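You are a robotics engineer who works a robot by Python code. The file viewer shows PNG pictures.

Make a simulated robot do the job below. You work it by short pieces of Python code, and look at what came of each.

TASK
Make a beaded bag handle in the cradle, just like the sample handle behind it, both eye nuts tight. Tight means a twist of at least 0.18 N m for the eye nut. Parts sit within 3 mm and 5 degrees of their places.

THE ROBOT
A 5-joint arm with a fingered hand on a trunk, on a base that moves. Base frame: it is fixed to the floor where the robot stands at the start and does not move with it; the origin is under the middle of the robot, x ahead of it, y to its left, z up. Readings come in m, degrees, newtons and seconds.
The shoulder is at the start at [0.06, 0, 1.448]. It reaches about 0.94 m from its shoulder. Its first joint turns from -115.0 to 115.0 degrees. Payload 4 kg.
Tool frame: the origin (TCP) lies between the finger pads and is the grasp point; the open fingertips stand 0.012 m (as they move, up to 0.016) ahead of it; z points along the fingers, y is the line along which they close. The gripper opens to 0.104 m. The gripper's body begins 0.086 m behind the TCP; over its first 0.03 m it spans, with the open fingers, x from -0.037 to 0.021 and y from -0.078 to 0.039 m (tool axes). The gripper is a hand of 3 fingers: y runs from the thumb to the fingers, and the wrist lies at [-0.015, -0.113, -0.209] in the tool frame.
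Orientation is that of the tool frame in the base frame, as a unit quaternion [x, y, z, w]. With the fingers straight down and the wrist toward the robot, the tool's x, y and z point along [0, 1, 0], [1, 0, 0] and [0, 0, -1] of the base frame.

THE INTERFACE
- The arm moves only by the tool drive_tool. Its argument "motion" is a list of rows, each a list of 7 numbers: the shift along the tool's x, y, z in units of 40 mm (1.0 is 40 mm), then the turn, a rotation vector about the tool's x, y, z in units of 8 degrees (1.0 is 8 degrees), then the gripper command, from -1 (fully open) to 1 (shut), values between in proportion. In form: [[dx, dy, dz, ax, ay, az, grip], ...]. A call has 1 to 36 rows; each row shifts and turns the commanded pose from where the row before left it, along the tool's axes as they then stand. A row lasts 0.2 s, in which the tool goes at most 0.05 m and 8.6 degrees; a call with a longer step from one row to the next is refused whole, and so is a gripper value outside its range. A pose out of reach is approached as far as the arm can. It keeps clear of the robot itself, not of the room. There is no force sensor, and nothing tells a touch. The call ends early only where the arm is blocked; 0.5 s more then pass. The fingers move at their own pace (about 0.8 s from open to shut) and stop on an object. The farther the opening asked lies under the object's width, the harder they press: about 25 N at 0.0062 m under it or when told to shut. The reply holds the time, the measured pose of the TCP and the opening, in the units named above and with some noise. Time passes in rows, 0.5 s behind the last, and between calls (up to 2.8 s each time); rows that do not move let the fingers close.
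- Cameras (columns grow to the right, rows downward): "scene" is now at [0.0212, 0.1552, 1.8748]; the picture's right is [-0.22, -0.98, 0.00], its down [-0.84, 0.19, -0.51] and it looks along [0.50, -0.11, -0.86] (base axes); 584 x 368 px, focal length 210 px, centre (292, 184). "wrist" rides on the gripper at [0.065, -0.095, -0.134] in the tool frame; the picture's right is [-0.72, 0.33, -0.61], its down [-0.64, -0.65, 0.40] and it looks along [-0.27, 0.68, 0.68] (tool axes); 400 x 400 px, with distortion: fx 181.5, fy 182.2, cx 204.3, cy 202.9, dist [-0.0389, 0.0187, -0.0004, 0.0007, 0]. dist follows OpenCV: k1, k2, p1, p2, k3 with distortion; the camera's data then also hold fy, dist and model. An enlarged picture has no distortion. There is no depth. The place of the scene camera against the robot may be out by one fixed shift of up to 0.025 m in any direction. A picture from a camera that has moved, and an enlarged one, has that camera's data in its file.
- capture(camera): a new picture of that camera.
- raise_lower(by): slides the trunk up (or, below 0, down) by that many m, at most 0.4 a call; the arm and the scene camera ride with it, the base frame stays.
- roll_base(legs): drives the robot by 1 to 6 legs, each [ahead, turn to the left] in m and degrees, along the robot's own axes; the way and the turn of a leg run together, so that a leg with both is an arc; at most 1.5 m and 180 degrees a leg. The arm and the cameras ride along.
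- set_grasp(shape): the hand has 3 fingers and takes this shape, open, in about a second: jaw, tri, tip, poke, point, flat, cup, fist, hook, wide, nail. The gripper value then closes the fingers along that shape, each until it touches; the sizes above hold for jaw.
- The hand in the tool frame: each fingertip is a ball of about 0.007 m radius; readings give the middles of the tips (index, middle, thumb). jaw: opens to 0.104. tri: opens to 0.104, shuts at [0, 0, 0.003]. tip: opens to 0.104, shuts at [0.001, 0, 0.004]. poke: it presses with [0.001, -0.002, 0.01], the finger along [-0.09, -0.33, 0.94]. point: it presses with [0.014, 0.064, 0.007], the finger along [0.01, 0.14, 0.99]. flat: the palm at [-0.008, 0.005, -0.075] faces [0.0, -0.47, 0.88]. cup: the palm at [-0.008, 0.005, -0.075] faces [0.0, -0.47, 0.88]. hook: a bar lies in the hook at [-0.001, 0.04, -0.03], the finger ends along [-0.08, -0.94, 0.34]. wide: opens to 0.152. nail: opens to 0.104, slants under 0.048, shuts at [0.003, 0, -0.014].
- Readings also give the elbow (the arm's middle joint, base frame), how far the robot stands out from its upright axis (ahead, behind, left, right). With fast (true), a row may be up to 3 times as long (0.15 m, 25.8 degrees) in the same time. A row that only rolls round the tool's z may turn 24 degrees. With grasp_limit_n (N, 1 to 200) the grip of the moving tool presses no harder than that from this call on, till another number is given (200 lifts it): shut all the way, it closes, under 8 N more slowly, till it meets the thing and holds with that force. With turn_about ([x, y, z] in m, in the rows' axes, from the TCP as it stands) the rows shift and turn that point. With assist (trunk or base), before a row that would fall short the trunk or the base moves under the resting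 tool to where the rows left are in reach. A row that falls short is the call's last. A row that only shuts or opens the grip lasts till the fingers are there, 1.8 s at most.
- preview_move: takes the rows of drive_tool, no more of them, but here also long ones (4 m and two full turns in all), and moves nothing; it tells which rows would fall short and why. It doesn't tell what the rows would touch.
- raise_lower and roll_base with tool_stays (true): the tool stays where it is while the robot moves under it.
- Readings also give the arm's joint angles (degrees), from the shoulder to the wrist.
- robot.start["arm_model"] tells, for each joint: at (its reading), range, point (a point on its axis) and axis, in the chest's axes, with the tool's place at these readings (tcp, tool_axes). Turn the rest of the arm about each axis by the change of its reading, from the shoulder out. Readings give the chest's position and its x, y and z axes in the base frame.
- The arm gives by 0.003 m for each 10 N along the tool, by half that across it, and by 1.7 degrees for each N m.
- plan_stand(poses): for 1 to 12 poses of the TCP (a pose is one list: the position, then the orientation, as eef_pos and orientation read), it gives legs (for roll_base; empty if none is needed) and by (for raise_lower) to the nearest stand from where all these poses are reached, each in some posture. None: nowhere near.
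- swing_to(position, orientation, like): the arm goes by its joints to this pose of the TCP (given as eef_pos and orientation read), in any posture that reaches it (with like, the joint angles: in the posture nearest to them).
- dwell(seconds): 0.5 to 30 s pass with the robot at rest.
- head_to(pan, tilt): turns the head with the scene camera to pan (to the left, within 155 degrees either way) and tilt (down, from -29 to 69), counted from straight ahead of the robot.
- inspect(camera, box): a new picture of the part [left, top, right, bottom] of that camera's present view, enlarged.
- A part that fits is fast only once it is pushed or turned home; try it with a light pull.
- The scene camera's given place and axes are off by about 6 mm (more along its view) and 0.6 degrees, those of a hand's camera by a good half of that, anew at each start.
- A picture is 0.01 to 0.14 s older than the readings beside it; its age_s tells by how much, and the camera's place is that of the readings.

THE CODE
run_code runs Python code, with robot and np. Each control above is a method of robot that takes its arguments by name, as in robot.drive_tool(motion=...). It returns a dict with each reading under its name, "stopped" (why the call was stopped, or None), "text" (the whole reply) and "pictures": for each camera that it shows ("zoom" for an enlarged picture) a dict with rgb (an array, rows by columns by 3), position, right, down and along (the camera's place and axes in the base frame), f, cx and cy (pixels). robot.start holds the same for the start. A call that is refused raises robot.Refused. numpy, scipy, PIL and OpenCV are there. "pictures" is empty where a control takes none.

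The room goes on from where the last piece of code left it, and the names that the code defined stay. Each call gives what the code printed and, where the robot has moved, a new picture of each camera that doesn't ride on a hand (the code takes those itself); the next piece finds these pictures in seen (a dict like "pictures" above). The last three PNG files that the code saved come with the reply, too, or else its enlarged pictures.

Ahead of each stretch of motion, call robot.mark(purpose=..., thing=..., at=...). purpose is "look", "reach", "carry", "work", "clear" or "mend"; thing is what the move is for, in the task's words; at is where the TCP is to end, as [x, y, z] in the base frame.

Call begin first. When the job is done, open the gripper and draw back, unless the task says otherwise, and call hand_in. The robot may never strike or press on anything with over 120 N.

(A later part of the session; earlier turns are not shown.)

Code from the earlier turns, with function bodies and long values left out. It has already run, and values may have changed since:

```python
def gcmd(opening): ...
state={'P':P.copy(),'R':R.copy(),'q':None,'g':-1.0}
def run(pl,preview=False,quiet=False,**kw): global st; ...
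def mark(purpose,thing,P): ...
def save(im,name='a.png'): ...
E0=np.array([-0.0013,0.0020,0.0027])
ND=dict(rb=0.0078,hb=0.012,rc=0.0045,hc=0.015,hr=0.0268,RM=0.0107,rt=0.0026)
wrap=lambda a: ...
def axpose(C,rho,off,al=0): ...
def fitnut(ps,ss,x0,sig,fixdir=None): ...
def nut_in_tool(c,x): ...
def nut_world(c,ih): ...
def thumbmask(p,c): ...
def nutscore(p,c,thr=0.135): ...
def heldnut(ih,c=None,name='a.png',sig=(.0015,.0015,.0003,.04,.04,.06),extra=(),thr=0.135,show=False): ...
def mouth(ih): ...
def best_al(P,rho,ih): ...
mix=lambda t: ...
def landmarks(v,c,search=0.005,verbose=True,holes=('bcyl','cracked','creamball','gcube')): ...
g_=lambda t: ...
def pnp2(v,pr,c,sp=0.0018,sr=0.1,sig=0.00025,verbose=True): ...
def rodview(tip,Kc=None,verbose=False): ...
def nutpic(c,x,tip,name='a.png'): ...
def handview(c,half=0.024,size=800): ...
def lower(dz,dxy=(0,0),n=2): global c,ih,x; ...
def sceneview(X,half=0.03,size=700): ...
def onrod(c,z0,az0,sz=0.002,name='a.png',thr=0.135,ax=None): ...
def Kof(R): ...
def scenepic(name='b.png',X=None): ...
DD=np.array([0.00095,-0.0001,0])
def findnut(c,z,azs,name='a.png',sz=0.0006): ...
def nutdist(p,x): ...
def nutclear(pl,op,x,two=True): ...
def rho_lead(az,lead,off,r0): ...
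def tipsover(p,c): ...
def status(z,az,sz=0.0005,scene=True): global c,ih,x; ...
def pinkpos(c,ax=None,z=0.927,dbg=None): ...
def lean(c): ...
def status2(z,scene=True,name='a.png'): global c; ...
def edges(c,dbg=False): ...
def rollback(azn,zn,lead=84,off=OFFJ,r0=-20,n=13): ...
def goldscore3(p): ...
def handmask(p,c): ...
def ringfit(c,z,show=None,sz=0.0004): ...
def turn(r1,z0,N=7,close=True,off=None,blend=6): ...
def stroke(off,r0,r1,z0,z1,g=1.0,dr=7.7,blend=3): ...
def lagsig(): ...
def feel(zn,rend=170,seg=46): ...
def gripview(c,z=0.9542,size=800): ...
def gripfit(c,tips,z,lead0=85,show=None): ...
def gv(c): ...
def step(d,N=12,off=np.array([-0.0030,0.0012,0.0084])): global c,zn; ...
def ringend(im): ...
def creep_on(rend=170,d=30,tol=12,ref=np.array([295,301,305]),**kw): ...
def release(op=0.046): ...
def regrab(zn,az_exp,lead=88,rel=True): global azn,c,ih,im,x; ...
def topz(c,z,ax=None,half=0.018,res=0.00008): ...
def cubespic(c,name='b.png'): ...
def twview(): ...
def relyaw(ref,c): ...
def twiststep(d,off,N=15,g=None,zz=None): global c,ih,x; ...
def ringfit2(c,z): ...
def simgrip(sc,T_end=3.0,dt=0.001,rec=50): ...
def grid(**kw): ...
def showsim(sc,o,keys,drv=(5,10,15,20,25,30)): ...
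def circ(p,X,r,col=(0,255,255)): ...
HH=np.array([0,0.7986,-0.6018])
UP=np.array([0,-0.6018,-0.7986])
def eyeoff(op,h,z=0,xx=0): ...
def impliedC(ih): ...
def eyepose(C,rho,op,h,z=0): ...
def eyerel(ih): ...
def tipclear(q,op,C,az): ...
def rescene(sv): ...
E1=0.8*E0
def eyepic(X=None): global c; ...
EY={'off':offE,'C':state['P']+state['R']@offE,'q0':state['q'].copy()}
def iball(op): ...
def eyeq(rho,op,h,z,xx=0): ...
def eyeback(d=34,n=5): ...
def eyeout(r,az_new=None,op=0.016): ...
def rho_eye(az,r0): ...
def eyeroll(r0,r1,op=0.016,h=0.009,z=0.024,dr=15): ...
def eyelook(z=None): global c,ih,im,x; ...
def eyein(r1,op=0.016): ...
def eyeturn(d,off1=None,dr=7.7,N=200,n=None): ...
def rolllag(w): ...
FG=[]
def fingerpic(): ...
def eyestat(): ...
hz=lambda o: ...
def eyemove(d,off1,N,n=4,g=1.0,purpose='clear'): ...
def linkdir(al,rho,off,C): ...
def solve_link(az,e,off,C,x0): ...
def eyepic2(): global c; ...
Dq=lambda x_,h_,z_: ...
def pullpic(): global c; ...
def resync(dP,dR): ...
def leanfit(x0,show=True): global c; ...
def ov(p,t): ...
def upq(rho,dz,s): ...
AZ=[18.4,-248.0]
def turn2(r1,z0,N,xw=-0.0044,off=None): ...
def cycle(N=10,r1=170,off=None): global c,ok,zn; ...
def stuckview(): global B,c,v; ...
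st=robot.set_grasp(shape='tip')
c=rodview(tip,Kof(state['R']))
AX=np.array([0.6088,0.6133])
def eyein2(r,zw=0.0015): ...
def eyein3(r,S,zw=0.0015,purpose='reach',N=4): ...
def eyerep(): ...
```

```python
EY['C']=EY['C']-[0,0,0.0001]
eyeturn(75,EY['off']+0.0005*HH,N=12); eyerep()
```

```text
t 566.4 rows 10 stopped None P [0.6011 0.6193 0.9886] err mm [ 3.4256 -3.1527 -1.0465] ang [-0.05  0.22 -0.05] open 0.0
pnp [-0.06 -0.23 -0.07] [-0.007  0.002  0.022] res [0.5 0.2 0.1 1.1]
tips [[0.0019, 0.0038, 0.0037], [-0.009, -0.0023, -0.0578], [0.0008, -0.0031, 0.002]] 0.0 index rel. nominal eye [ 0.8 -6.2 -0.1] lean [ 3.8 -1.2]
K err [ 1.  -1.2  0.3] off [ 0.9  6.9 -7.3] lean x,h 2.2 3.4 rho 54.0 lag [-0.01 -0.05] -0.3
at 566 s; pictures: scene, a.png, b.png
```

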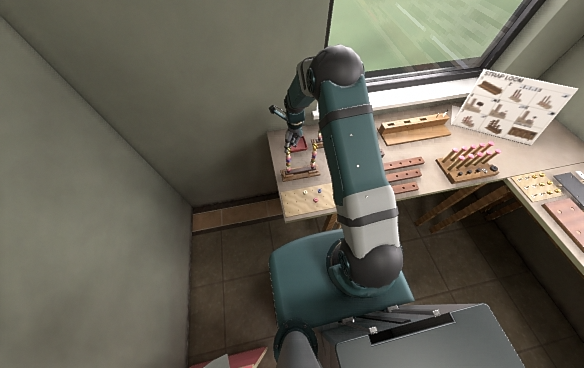

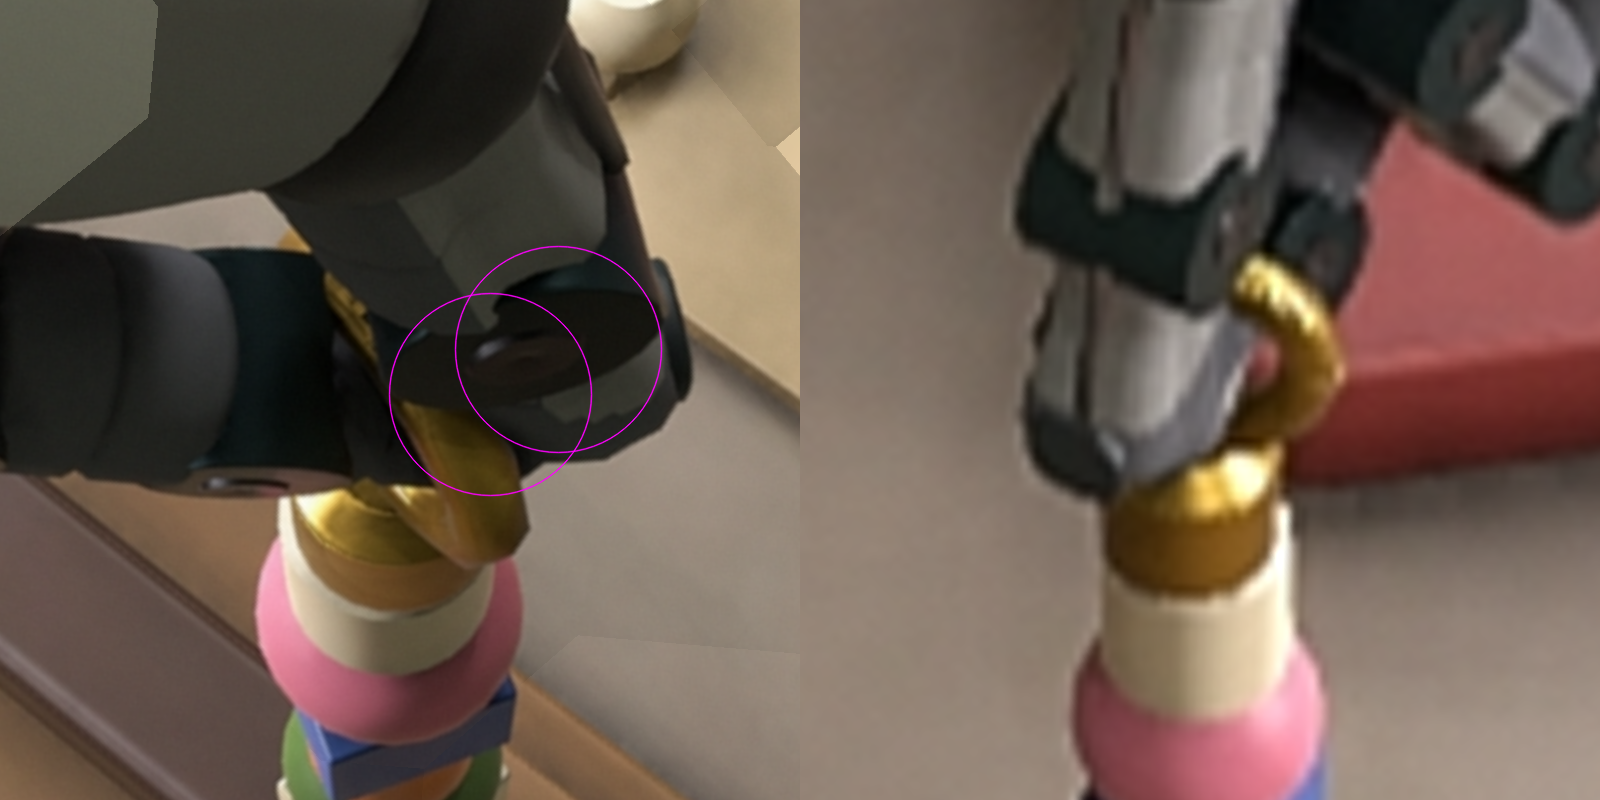

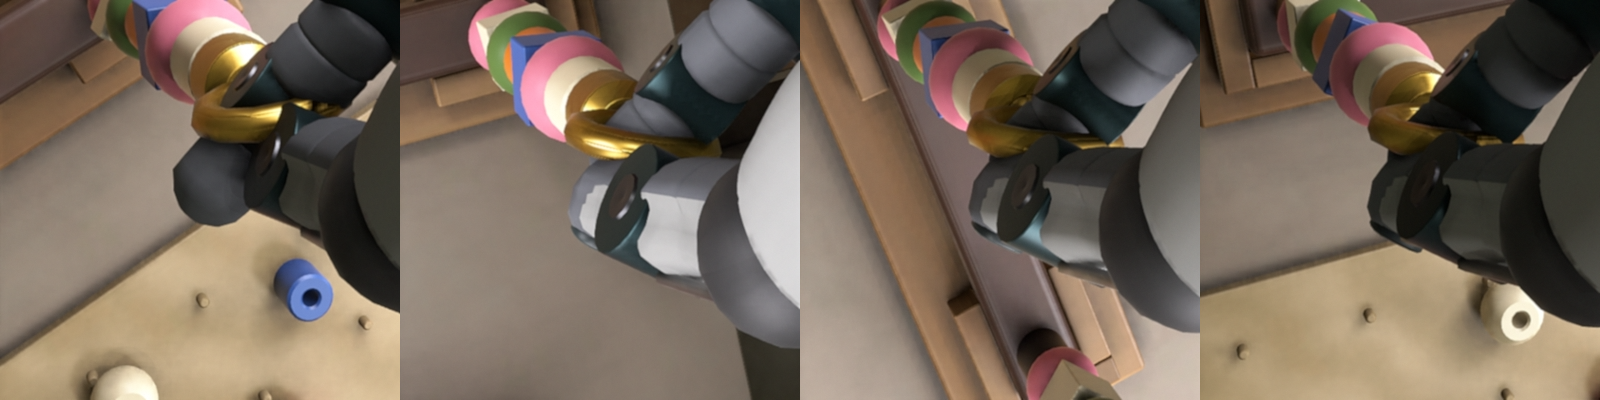

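```python
EY['C']=EY['C']-[0,0,0.0001]
eyeturn(55,EY['off']+0.0008*HH,N=9); eyerep()
```

```text
t 568.5 rows 8 stopped None P [0.6071 0.6227 0.9863] err mm [ 3.3435 -3.7981 -3.2465] ang [-0.    0.19  0.24] open 0.0
pnp [-0.68 -0.1  -0.1 ] [0.019 0.024 0.079] res [3.4 1.5 0.2 0.2]
tips [[0.0022, 0.0036, 0.0028], [-0.009, -0.0023, -0.0578], [-0.0011, -0.0025, 0.0022]] 0.0 index rel. nominal eye [ 0.3 -7.3  0. ] lean [ 2.6 -0.2]
K err [ 0.2 -1.3 -0.4] off [ 0.9  7.7 -7.3] lean x,h 2.5 -0.4 rho 109.0 lag [0.27 0.24] -0.7
at 568 s; pictures: scene, a.png, b.png
```

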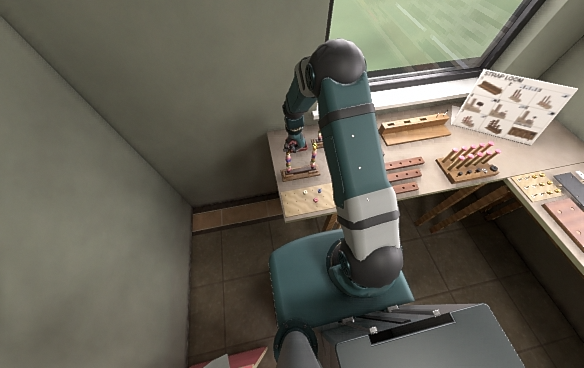

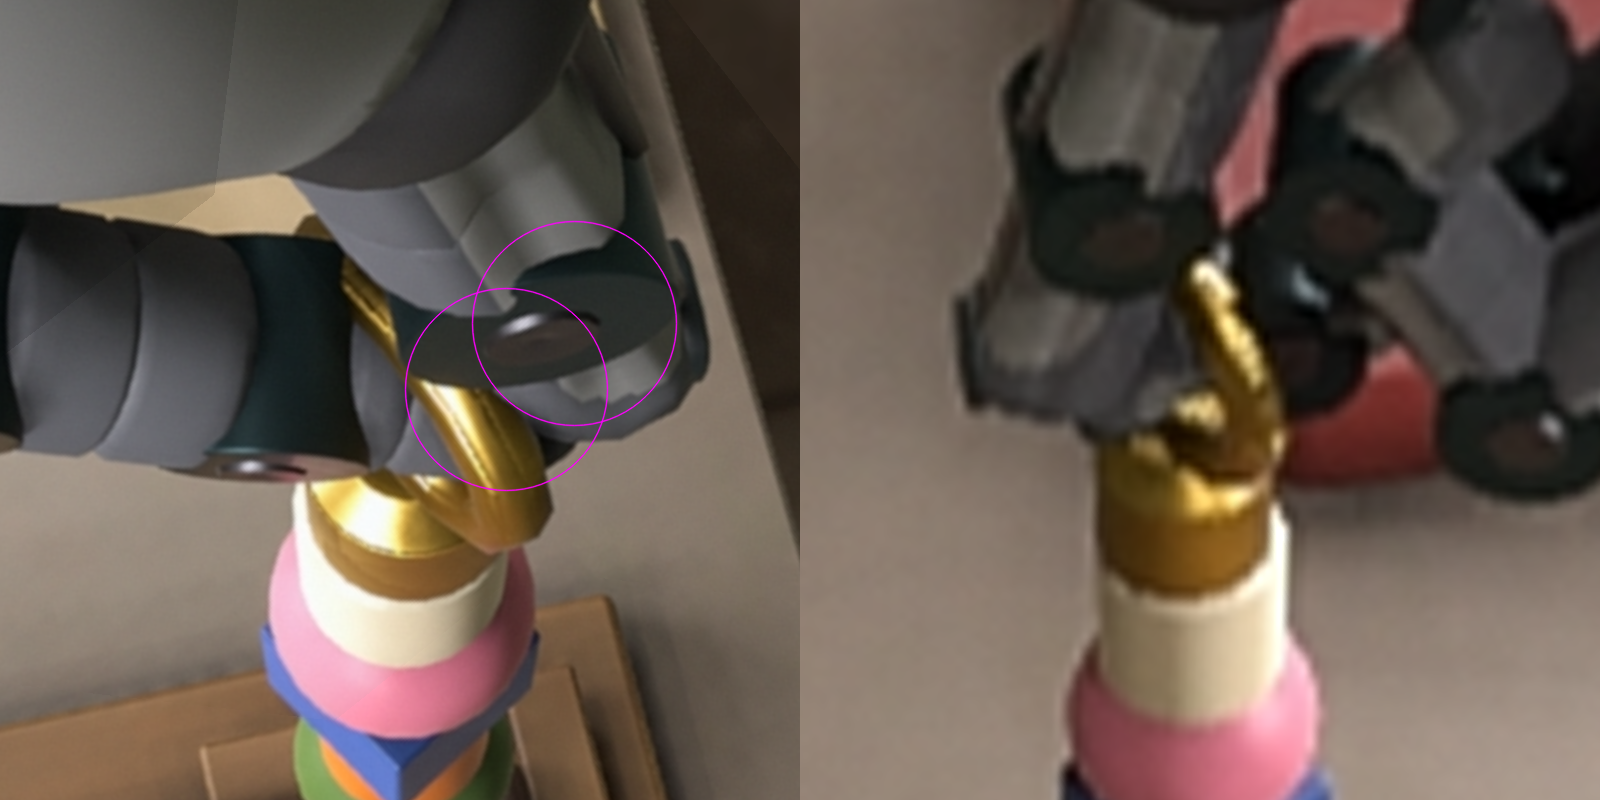

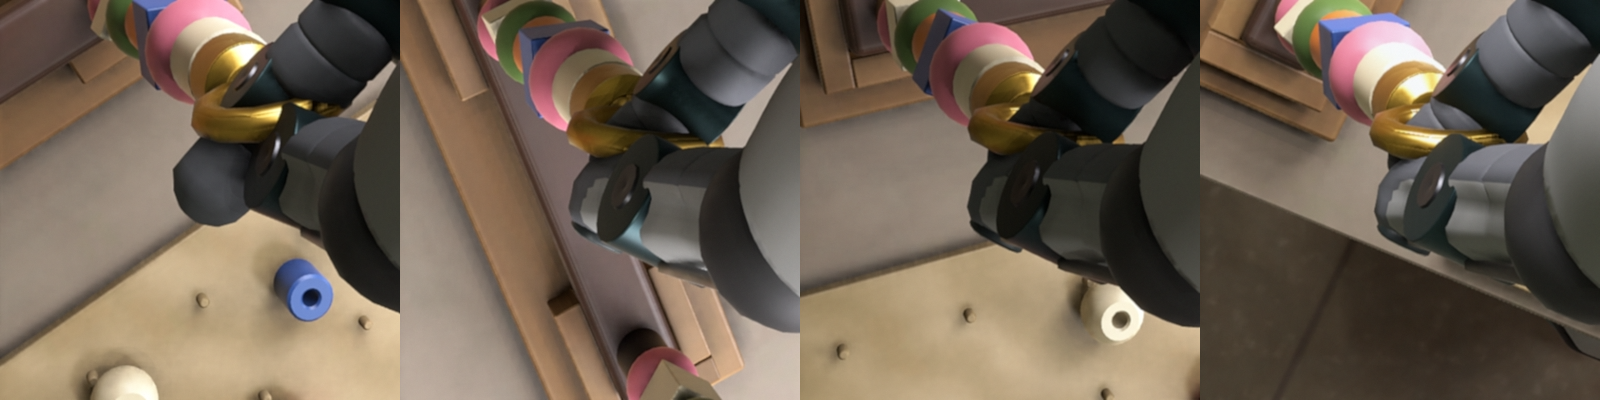

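```python
RL=[]
def lagnow():
    r_=rolllag(twview()); j=st['joint angles'][6]-state['q'][4]; RL.append(np.r_[state['q'][4],r_[3],r_[6],j]); print('rho, lag seen, lag read, joint',np.round(RL[-1],2),st['fingertips'][0],st['fingertips'][2]); return r_[3],r_[6],-j
for k in range(3):
    eyeturn(20.6,N=9); a=lagnow()
    if np.mean(a[:2])>0.6: break
eyerep()
```

```text
t 569.4 rows 3 stopped None P [0.6081 0.6217 0.9857] err mm [ 1.8324 -4.0596 -3.8465] ang [-0.07  0.22  0.3 ] open 0.0
rho, lag seen, lag read, joint [129.6    0.33   0.3   -0.7 ] [0.0022, 0.0036, 0.0028] [-0.0011, -0.0025, 0.0022]
t 570.4 rows 3 stopped None P [0.6111 0.6224 0.9871] err mm [ 2.4745 -1.7541 -2.4465] ang [-0.07  0.32  0.49] open 0.0
rho, lag seen, lag read, joint [150.2    0.5    0.49  -0.8 ] [0.0022, 0.0036, 0.0028] [0.0, -0.0031, 0.0015]
t 571.6 rows 3 stopped None P [0.6131 0.6182 0.9868] err mm [ 2.8152 -3.81   -2.7465] ang [-0.05  0.01  0.41] open 0.0
rho, lag seen, lag read, joint [170.8    0.39   0.41  -0.8 ] [0.0022, 0.0036, 0.0028] [0.0, -0.0031, 0.0015]
pnp [-0.08 -0.04 -0.11] [ 0.009 -0.006 -0.015] res [0.2 0.1 1.6 0.  0.  2.5 1.9 2.4 2.4]
tips [[0.0022, 0.0036, 0.0028], [-0.0093, -0.0024, -0.0596], [0.0, -0.0031, 0.0015]] 0.0 index rel. nominal eye [ 0.3 -7.2  0.1] lean [ 2.4 -2. ]
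K err [ 0.8 -1.2 -0.3] off [ 0.9  7.7 -7.3] lean x,h 2.6 -1.7 rho 170.8 lag [0.39 0.41] -0.8
at 572 s; pictures: scene, a.png, b.png
```

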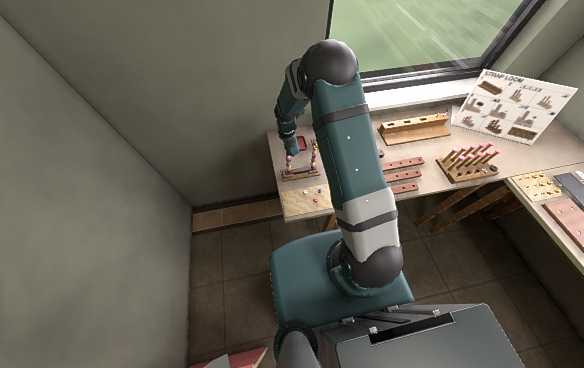

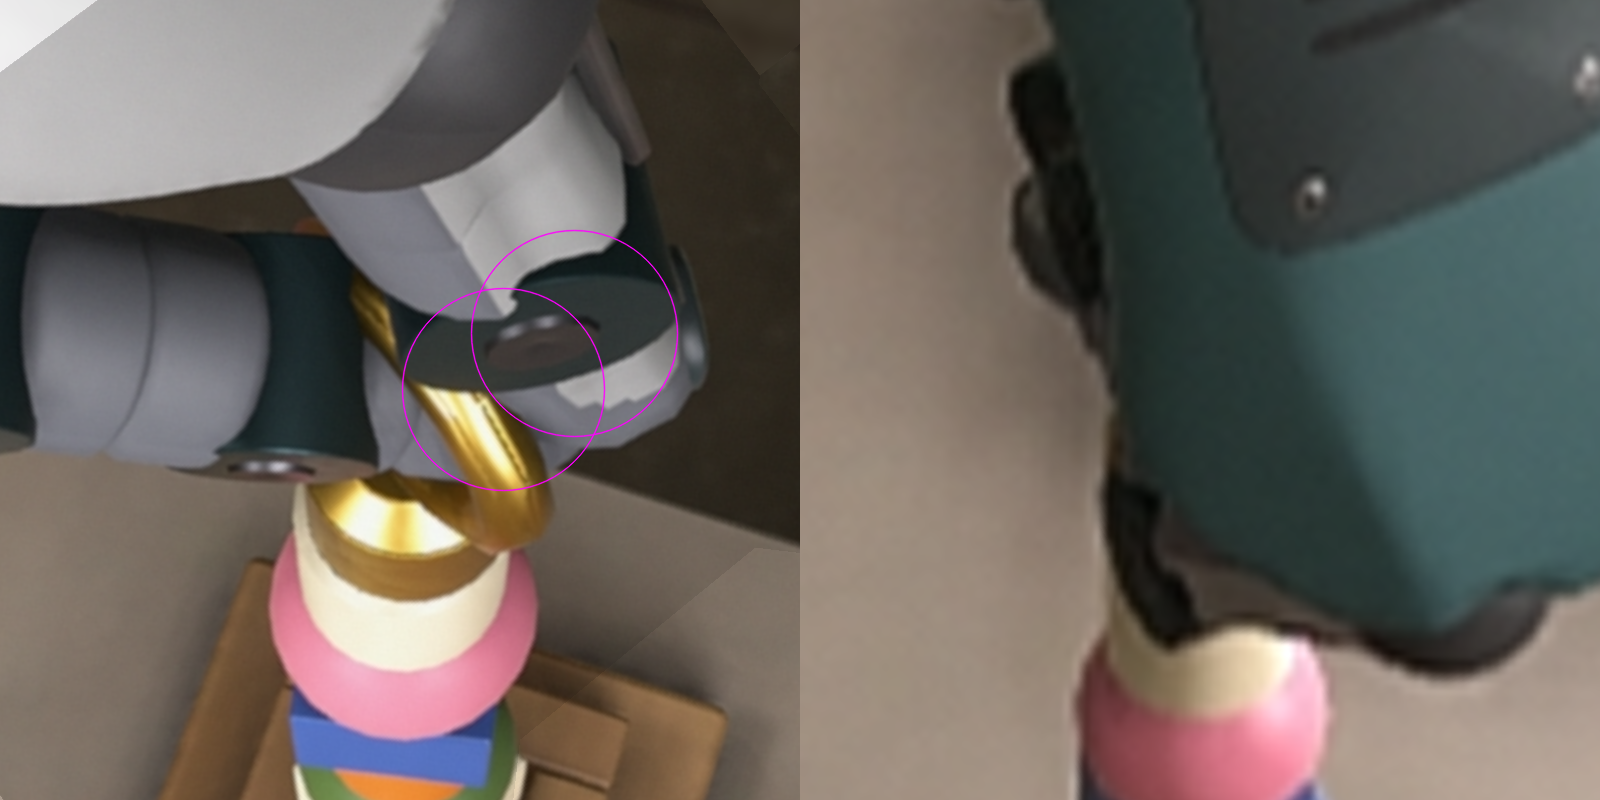

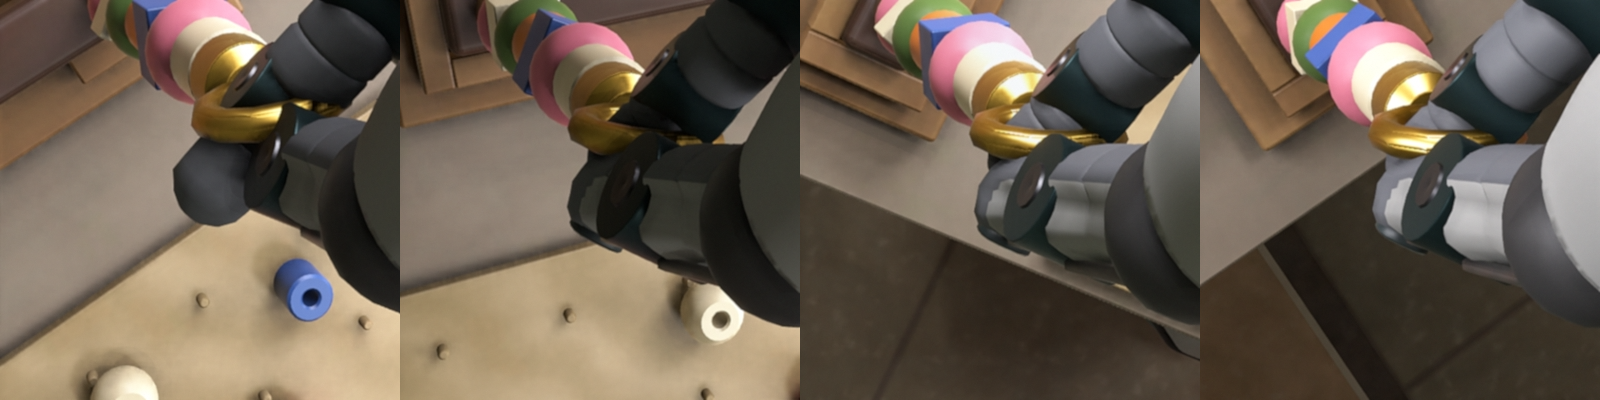

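```python
EY['C'][2]=0.9819; zn=0.9536; XE=np.r_[AX,zn+ND['hr']]
r0=state['q'][4]; off0=EY['off'].copy(); off1=iball(0)+E1+DD+0.004*HH-0.0003*UP
e0=state['q']-axpose(EY['C'],r0,off0,0); pl=[]; d=35; n=5
for i in range(1,n+1):
    t=i/n; s=min(1,i/4); pl.append((axpose(EY['C'],r0-d*t,off0+(off1-off0)*s,0)+e0*(1-t),1.0))
print(hz(off0),hz(off1))
mark('clear','left eye nut',pl[-1][0][:3]); run(pl,grasp_limit_n=3); EY['off']=off1
eyerep()
```

```text
[ 0.9  7.7 -7.3] [  0.1   6.9 -10.2]
t 573.7 rows 5 stopped None P [0.6111 0.6207 0.9907] err mm [ 3.7255 -2.7822 -1.4146] ang [ 0.06 -0.22 -0.36] open 0.0
pnp [ 0.62 -0.18  0.45] [-0.046  0.015 -0.049] res [0.2 0.6 1.5 0.1 0.3 1.  0.5 2.9 1.1]
tips [[0.001, 0.0054, 0.0046], [-0.0089, -0.0029, -0.0531], [0.0001, -0.0029, 0.0028]] 0.0 index rel. nominal eye [ 1.6 -6.3  1.5] lean [ 2.5 -1.9]
K err [ 1.7 -1.1  0.7] off [  0.1   6.9 -10.2] lean x,h 3.2 -0.1 rho 135.8 lag [-0.25 -0.36] -0.2
at 574 s; pictures: scene, a.png, b.png
```

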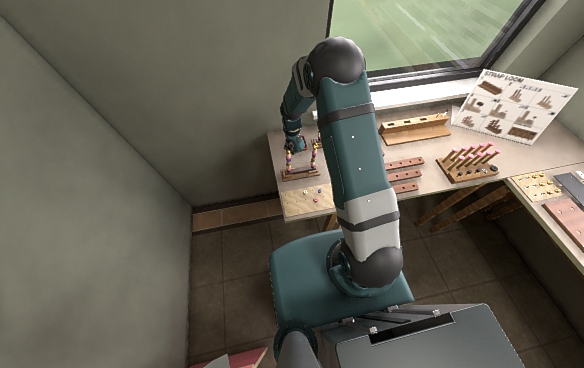

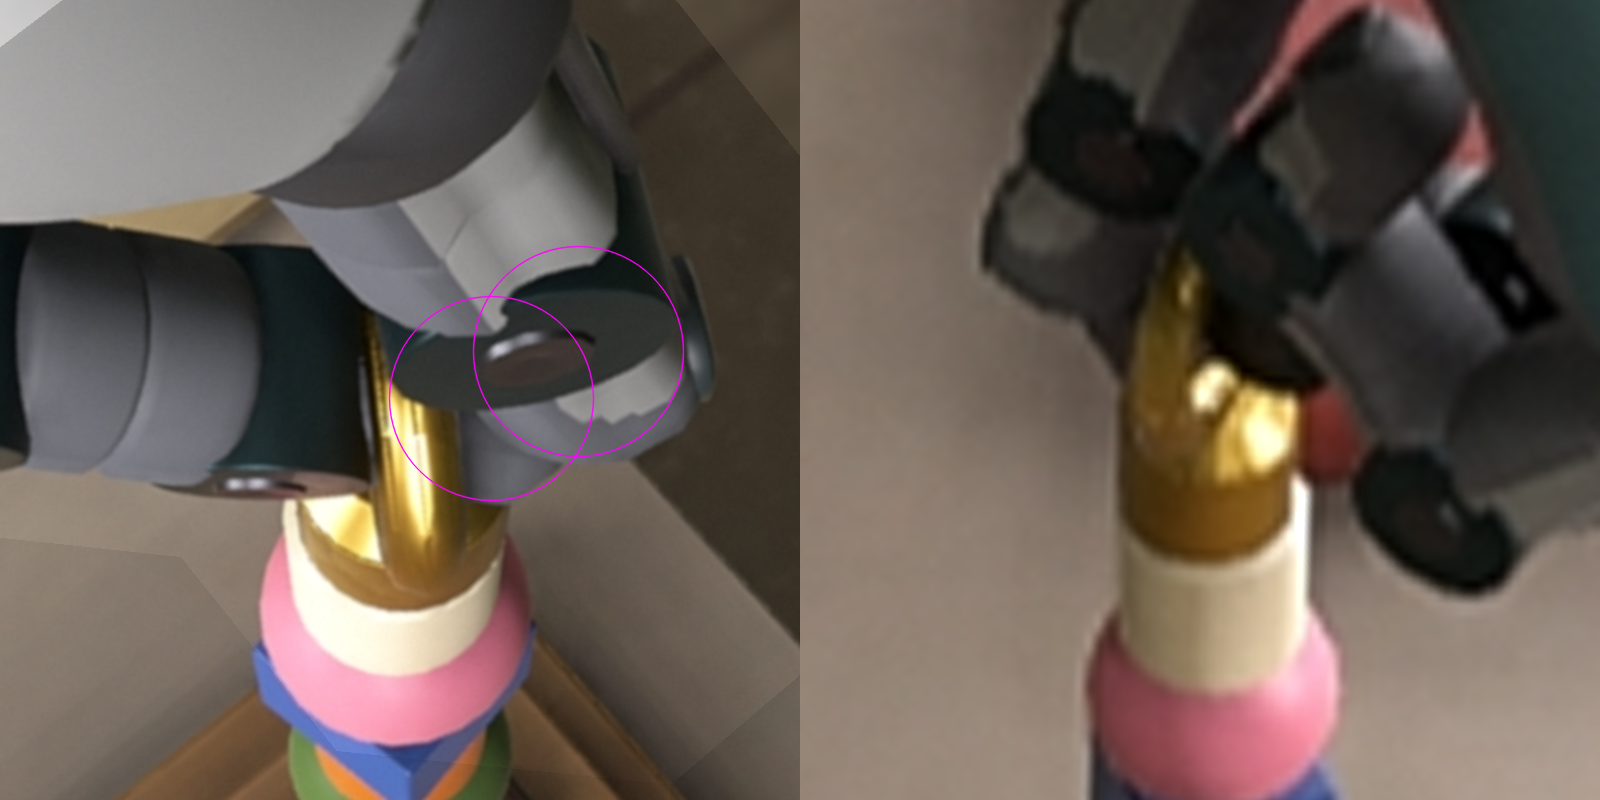

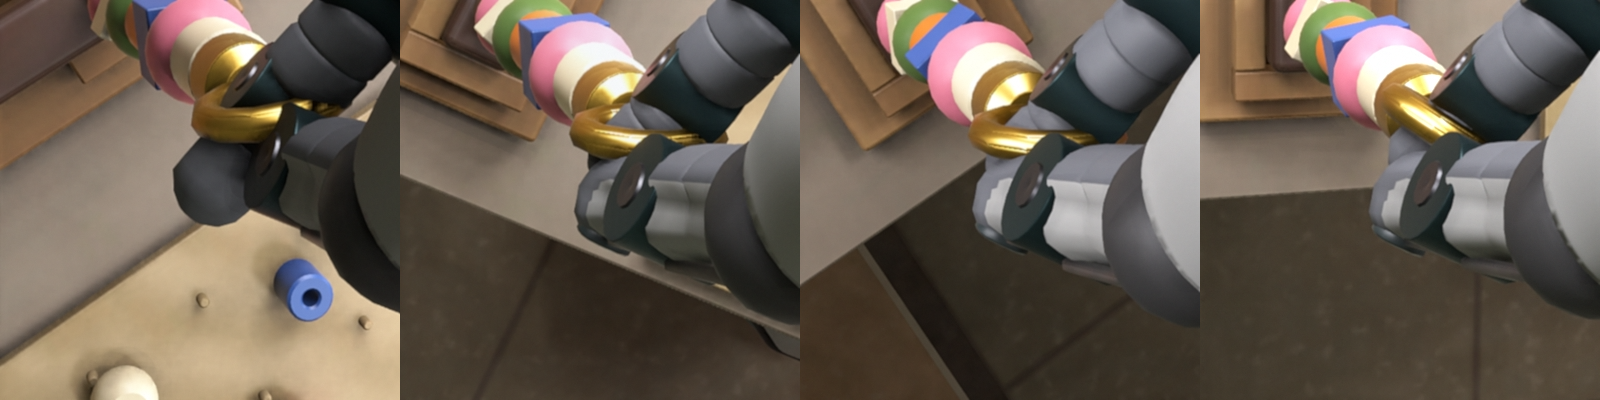

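```python
r=state['q'][4]
pl=[(eyeq(r,o_,h_/1000,z_/1000,-0.0006),gcmd(o_)) for o_,h_,z_ in [(0.004,-3.2,0.1),(0.008,-0.3,0.0),(0.012,2.7,0.1),(0.016,5.8,0.5)]]
mark('clear','left eye nut',pl[-1][0][:3]); run(pl)
eyerep()
```

```text
t 575.7 rows 4 stopped None P [0.6088 0.6181 0.9956] err mm [ 4.0312 -3.1202 -1.5292] ang [ 0.04 -0.   -0.02] open 0.0192
pnp [-0.43  0.47  0.34] [ 0.     0.074 -0.114] res [0.1 0.3 1.3 0.1 0.2 1.2 0.1 0.2]
tips [[-0.0003, 0.0165, 0.0044], [-0.0089, -0.0041, -0.0474], [0.0001, -0.0162, 0.003]] 0.0192 index rel. nominal eye [-1.7  6.2 -0.1] lean [ 1.9 -0.8]
K err [ 0.7 -0.4  0.6] off [  0.1   6.9 -10.2] lean x,h 2.0 -0.6 rho 135.8 lag [ 0.   -0.02] -0.3
at 576 s; pictures: scene, a.png, b.png
```

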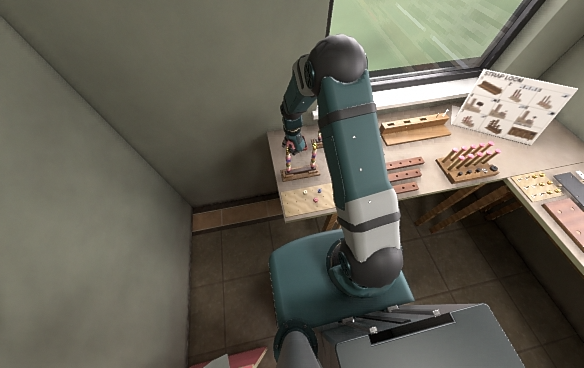

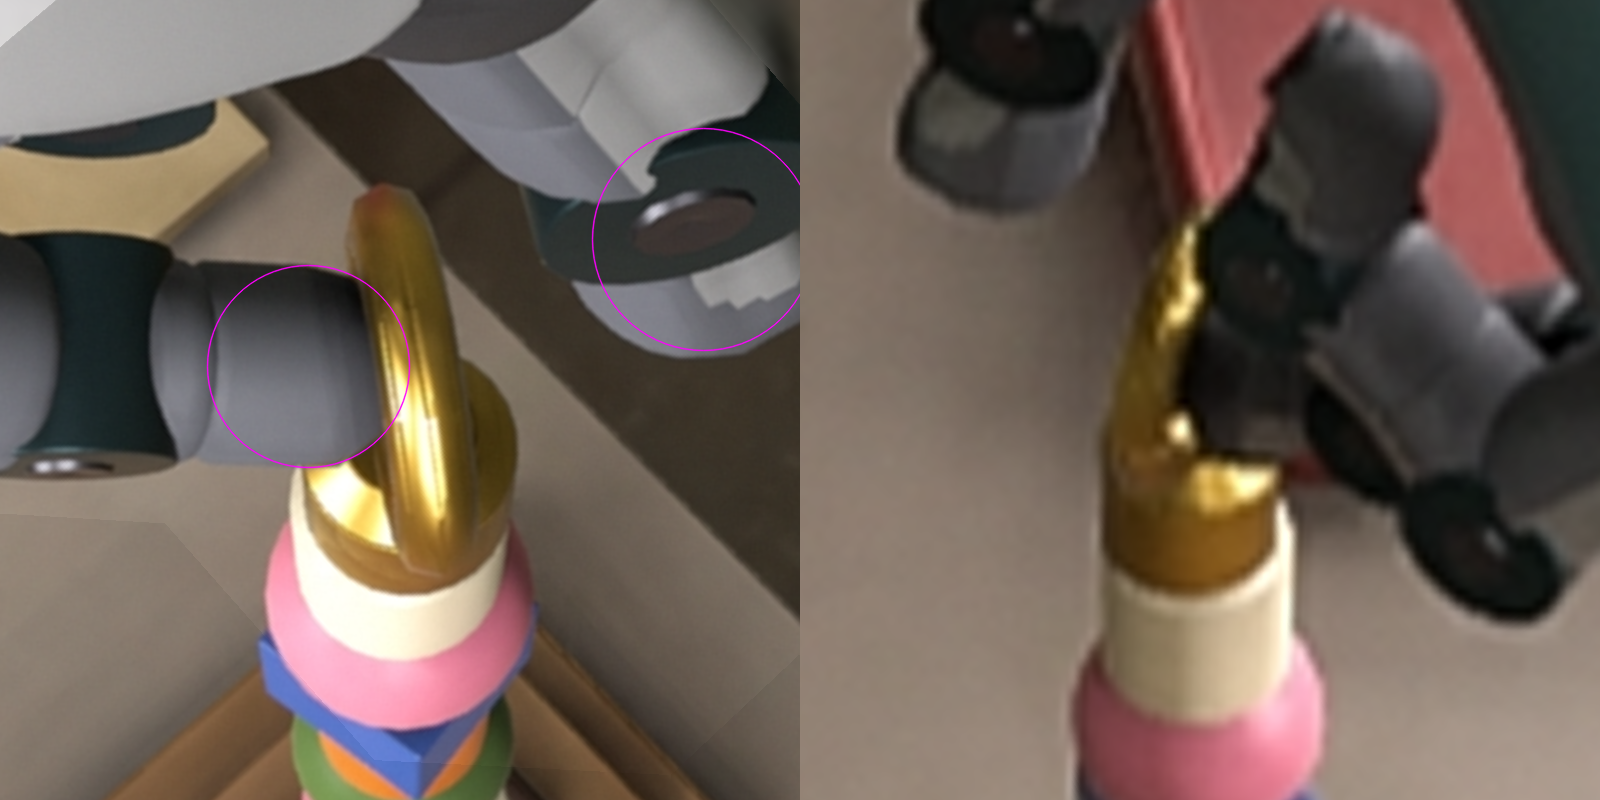

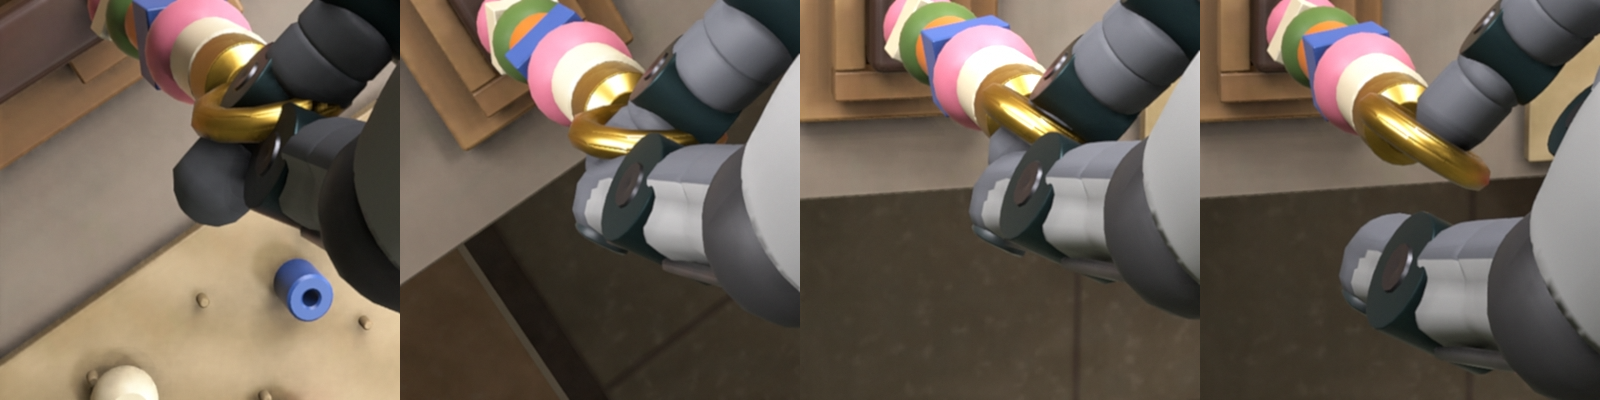

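```python
x,ih,im,pB,sB=ringfit(c,zn); azn=np.degrees(x[5]); print('total',AZ[0]-(azn+180*np.round((AZ[-1]-325-azn)/180)))
r0=state['q'][4]; r1=rho_eye(wrap(azn+86+180*np.round((50-azn-86)/180)),r0-180); print(r0,r1)
pl=[(eyeq(r0,0.016,h_/1000,z_/1000),gcmd(0.016)) for h_,z_ in [(9.5,2.5),(12.5,8.5),(12.5,16)]]
pr_=eyeroll(r0,r1,dr=14,z=0.025); 
pr_[0]=(eyeq(pr_[0][0][4],0.016,0.0115,0.022),pr_[0][1])
for k,(h_,z_) in zip((-3,-2,-1),((0.011,0.0235),(0.0125,0.018),(0.0125,0.012))): pr_[k]=(eyeq(pr_[k][0][4],0.016,h_,z_),pr_[k][1])
pl+=pr_+[(eyeq(r1,0.016,0.0115,0.006),gcmd(0.016)),(eyeq(r1,0.016,0.0095,0.0025),gcmd(0.016))]
print(nutclear(pl,0.016,x,two=False)); print(np.diff([a[0][4] for a in pl]).round(1))
```

```text
nut [ 0.27  0.87 -0.71] az -36.8 lead 87.3 q 0.39 ring in tool [ 0.  12.6 11. ]
total 1495.2283745620507
135.79999999999998 -40.70008984360374
[2.0, 3.9, 6.5, 9.6, 10.6, 10.3, 10.0, 9.8, 9.6, 9.7, 9.8, 10.1, 10.4, 10.3, 7.4, 4.4, 2.7, 1.6]
[  0.    0.   -9.3 -11.5 -13.2 -14.5 -15.5 -16.1 -16.3 -16.1 -15.5 -14.5 -13.2 -11.5  -9.3  -0.    0. ]
at 576 s; pictures: none, as the robot has not moved
```

```python
AZ.append(AZ[0]-1495.2)
mark('reach','left eye nut',pl[-1][0][:3]); run(pl,fast=True)
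rel=eyelook(); print('K err',((c['tool'][0]+c['tool'][1]@E0-state['P']-Kof(state['R']))*1000).round(1),st['joint angles'])
```

```text
t 579.8 rows 18 stopped None P [0.6062 0.6152 0.9972] err mm [ 2.907  -2.9216 -1.9292] ang [0.03 0.32 0.02] open 0.018
pnp [-0.09  0.03 -0.6 ] [ 0.128  0.048 -0.049] res [0.3 0.4 1.5 0.2 0.5 0.1 0.2 0.5 1.9 0.3 0.3]
nut [ 0.58  0.45 -0.64] az -34.6 lead 84.2 q 0.41 ring in tool [-1.5 10.4 13.5]
tips [[0.0003, 0.0146, 0.0047], [-0.0089, -0.0041, -0.0474], [0.0002, -0.0165, 0.0023]] 0.018 index rel. eye (x,h,z) [0.8 8.6 1.8] implied C - C [ 0.7 -0.2  0.3] yaw off 0.25
K err [ 0.6 -0.5 -0.7] [-7.8, 52.6, 0.0, 81.7, 0.0, 46.0, -41.0]
at 580 s; pictures: scene, a.png
```

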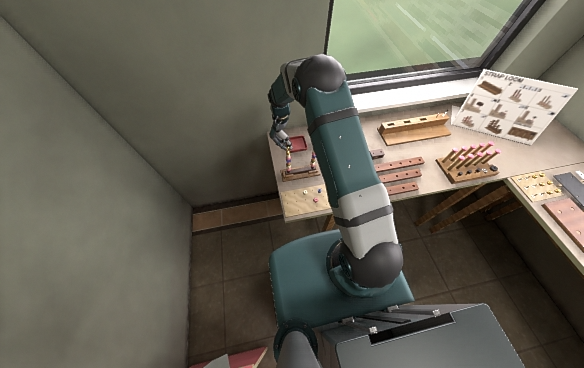

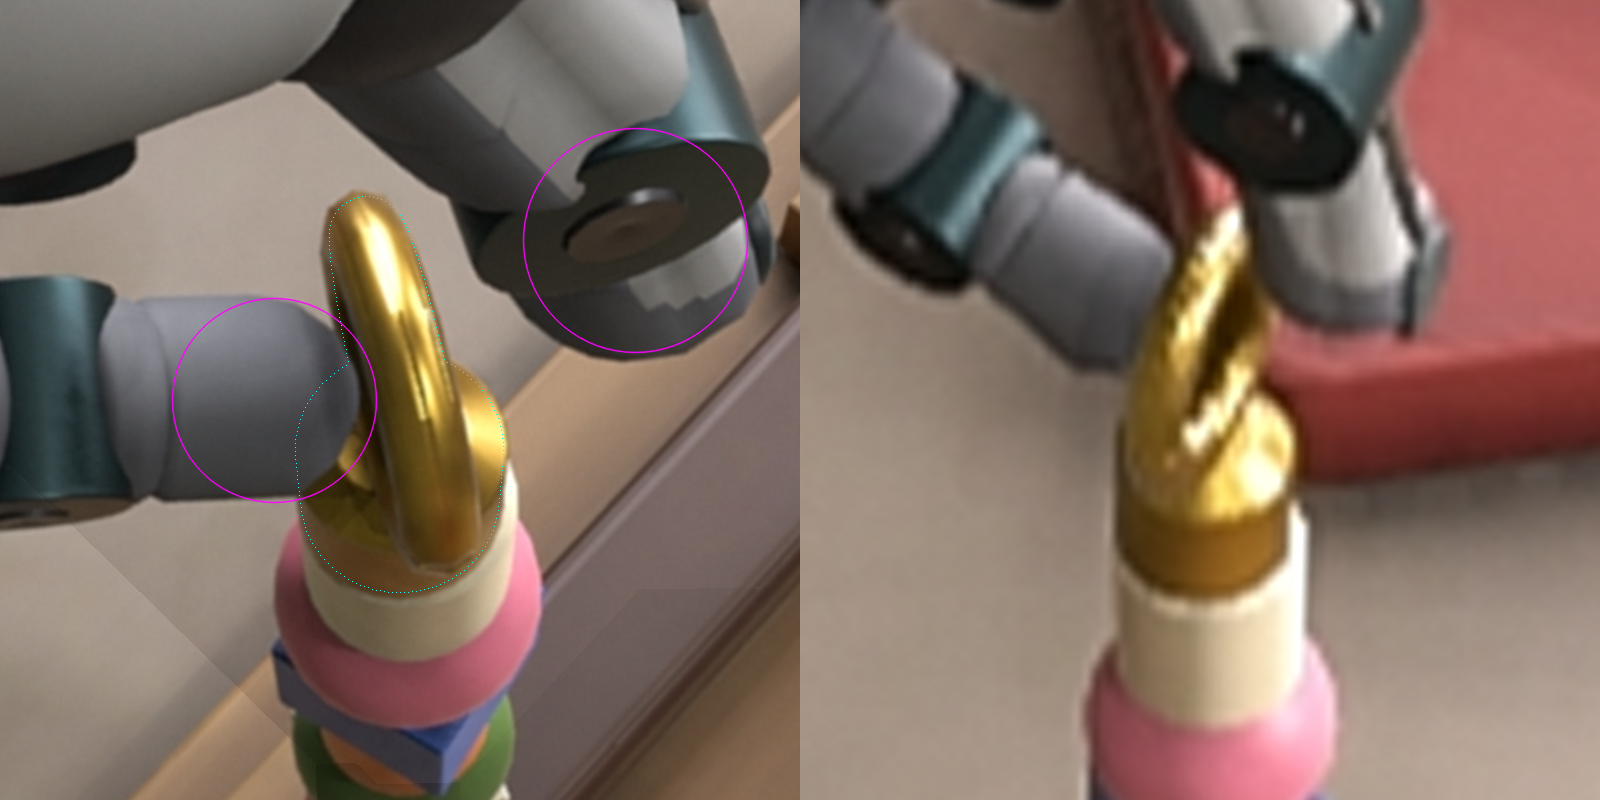

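```python
EY['C']=impliedC(ih); XE=x[:3]+[0,0,ND['hr']]; print(EY['C'])
eyein3(state['q'][4],[(0.016,0.016,6.3,0.6,0.3),(0.012,0.012,4.2,0.2,0.2),(0.007,0.007,2.2,0,0.1),(0.003,0,0.5,0,0),(0,0,-0.5,0,0),(0,0,-0.5,0,0)],zw=0.0002,N=5)
eyerep()
```

```text
[0.6038 0.6178 0.9822]
t 581.5 rows 6 stopped None P [0.6042 0.612  0.9897] err mm [ 2.5018 -3.2242 -2.6147] ang [ 0.05  0.21 -0.1 ] open 0.0015
pnp [-0.29 -0.52 -0.59] [ 0.082  0.059 -0.037] res [0.2 0.3 1.5 0.2 0.4 0.3 0.2 0.3 1.2 0.4 0.3 0.1]
tips [[0.0015, 0.0062, 0.0031], [-0.0102, -0.0039, -0.0498], [-0.0001, -0.0072, 0.0033]] 0.0015 index rel. nominal eye [ 1.1 -1.1  1.1] lean [-2.3  0.6]
K err [ 0.3 -1.3 -0.8] off [  0.1   3.4 -10.1] lean x,h 2.1 -1.0 rho -40.7 lag [-0.23 -0.1 ] -0.1
at 581 s; pictures: scene, a.png, b.png
```

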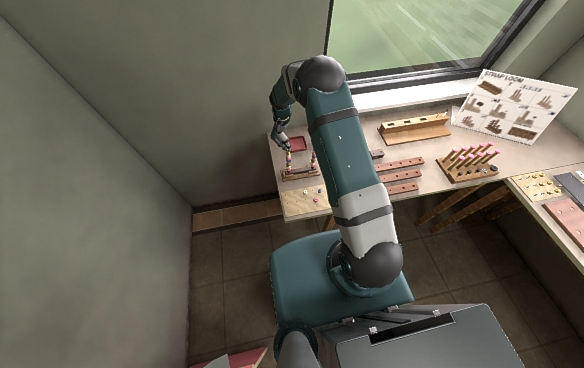

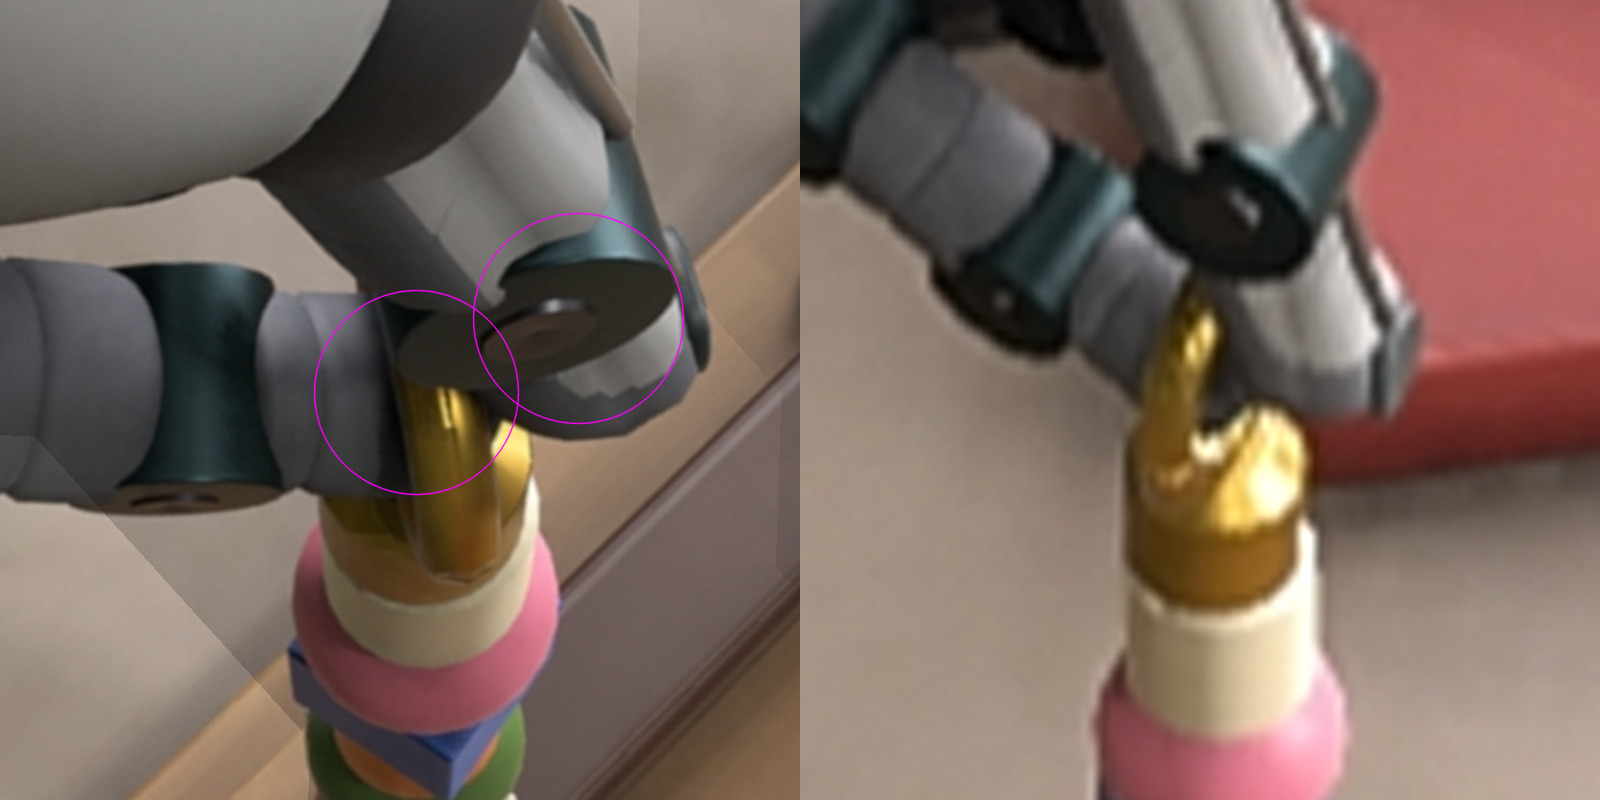

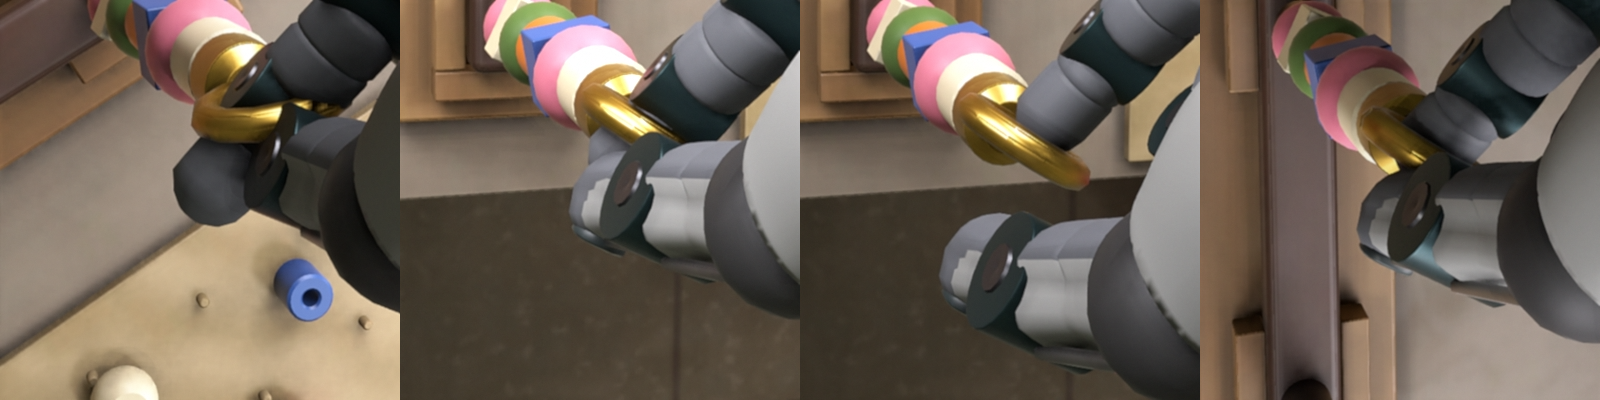

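```python
off1=EY['off']+0.0026*UP+0.0005*HH+np.array([0.0005,0,0])
eyemove(15,off1,13,n=4,purpose='work')
eyerep()
```

```text
t 582.9 rows 4 stopped None P [0.6022 0.6124 0.9878] err mm [ 1.3002 -2.7702 -1.9148] ang [-0.05  0.33 -0.1 ] open 0.0001
pnp [-0.31 -0.11 -0.32] [ 0.068  0.051 -0.089] res [0.  0.4 1.5 0.1 0.4 0.5 0.2 0.2 0.1]
tips [[0.0019, 0.0048, 0.0036], [-0.0095, -0.0027, -0.0578], [-0.002, -0.0062, 0.0032]] 0.0001 index rel. nominal eye [ 1.4 -3.  -0.6] lean [-3.3  1.5]
K err [-0.2 -0.8 -0.3] off [ 0.6  3.9 -7.5] lean x,h 3.0 -2.0 rho -25.7 lag [-0.04 -0.1 ] -0.2
at 583 s; pictures: scene, a.png, b.png
```

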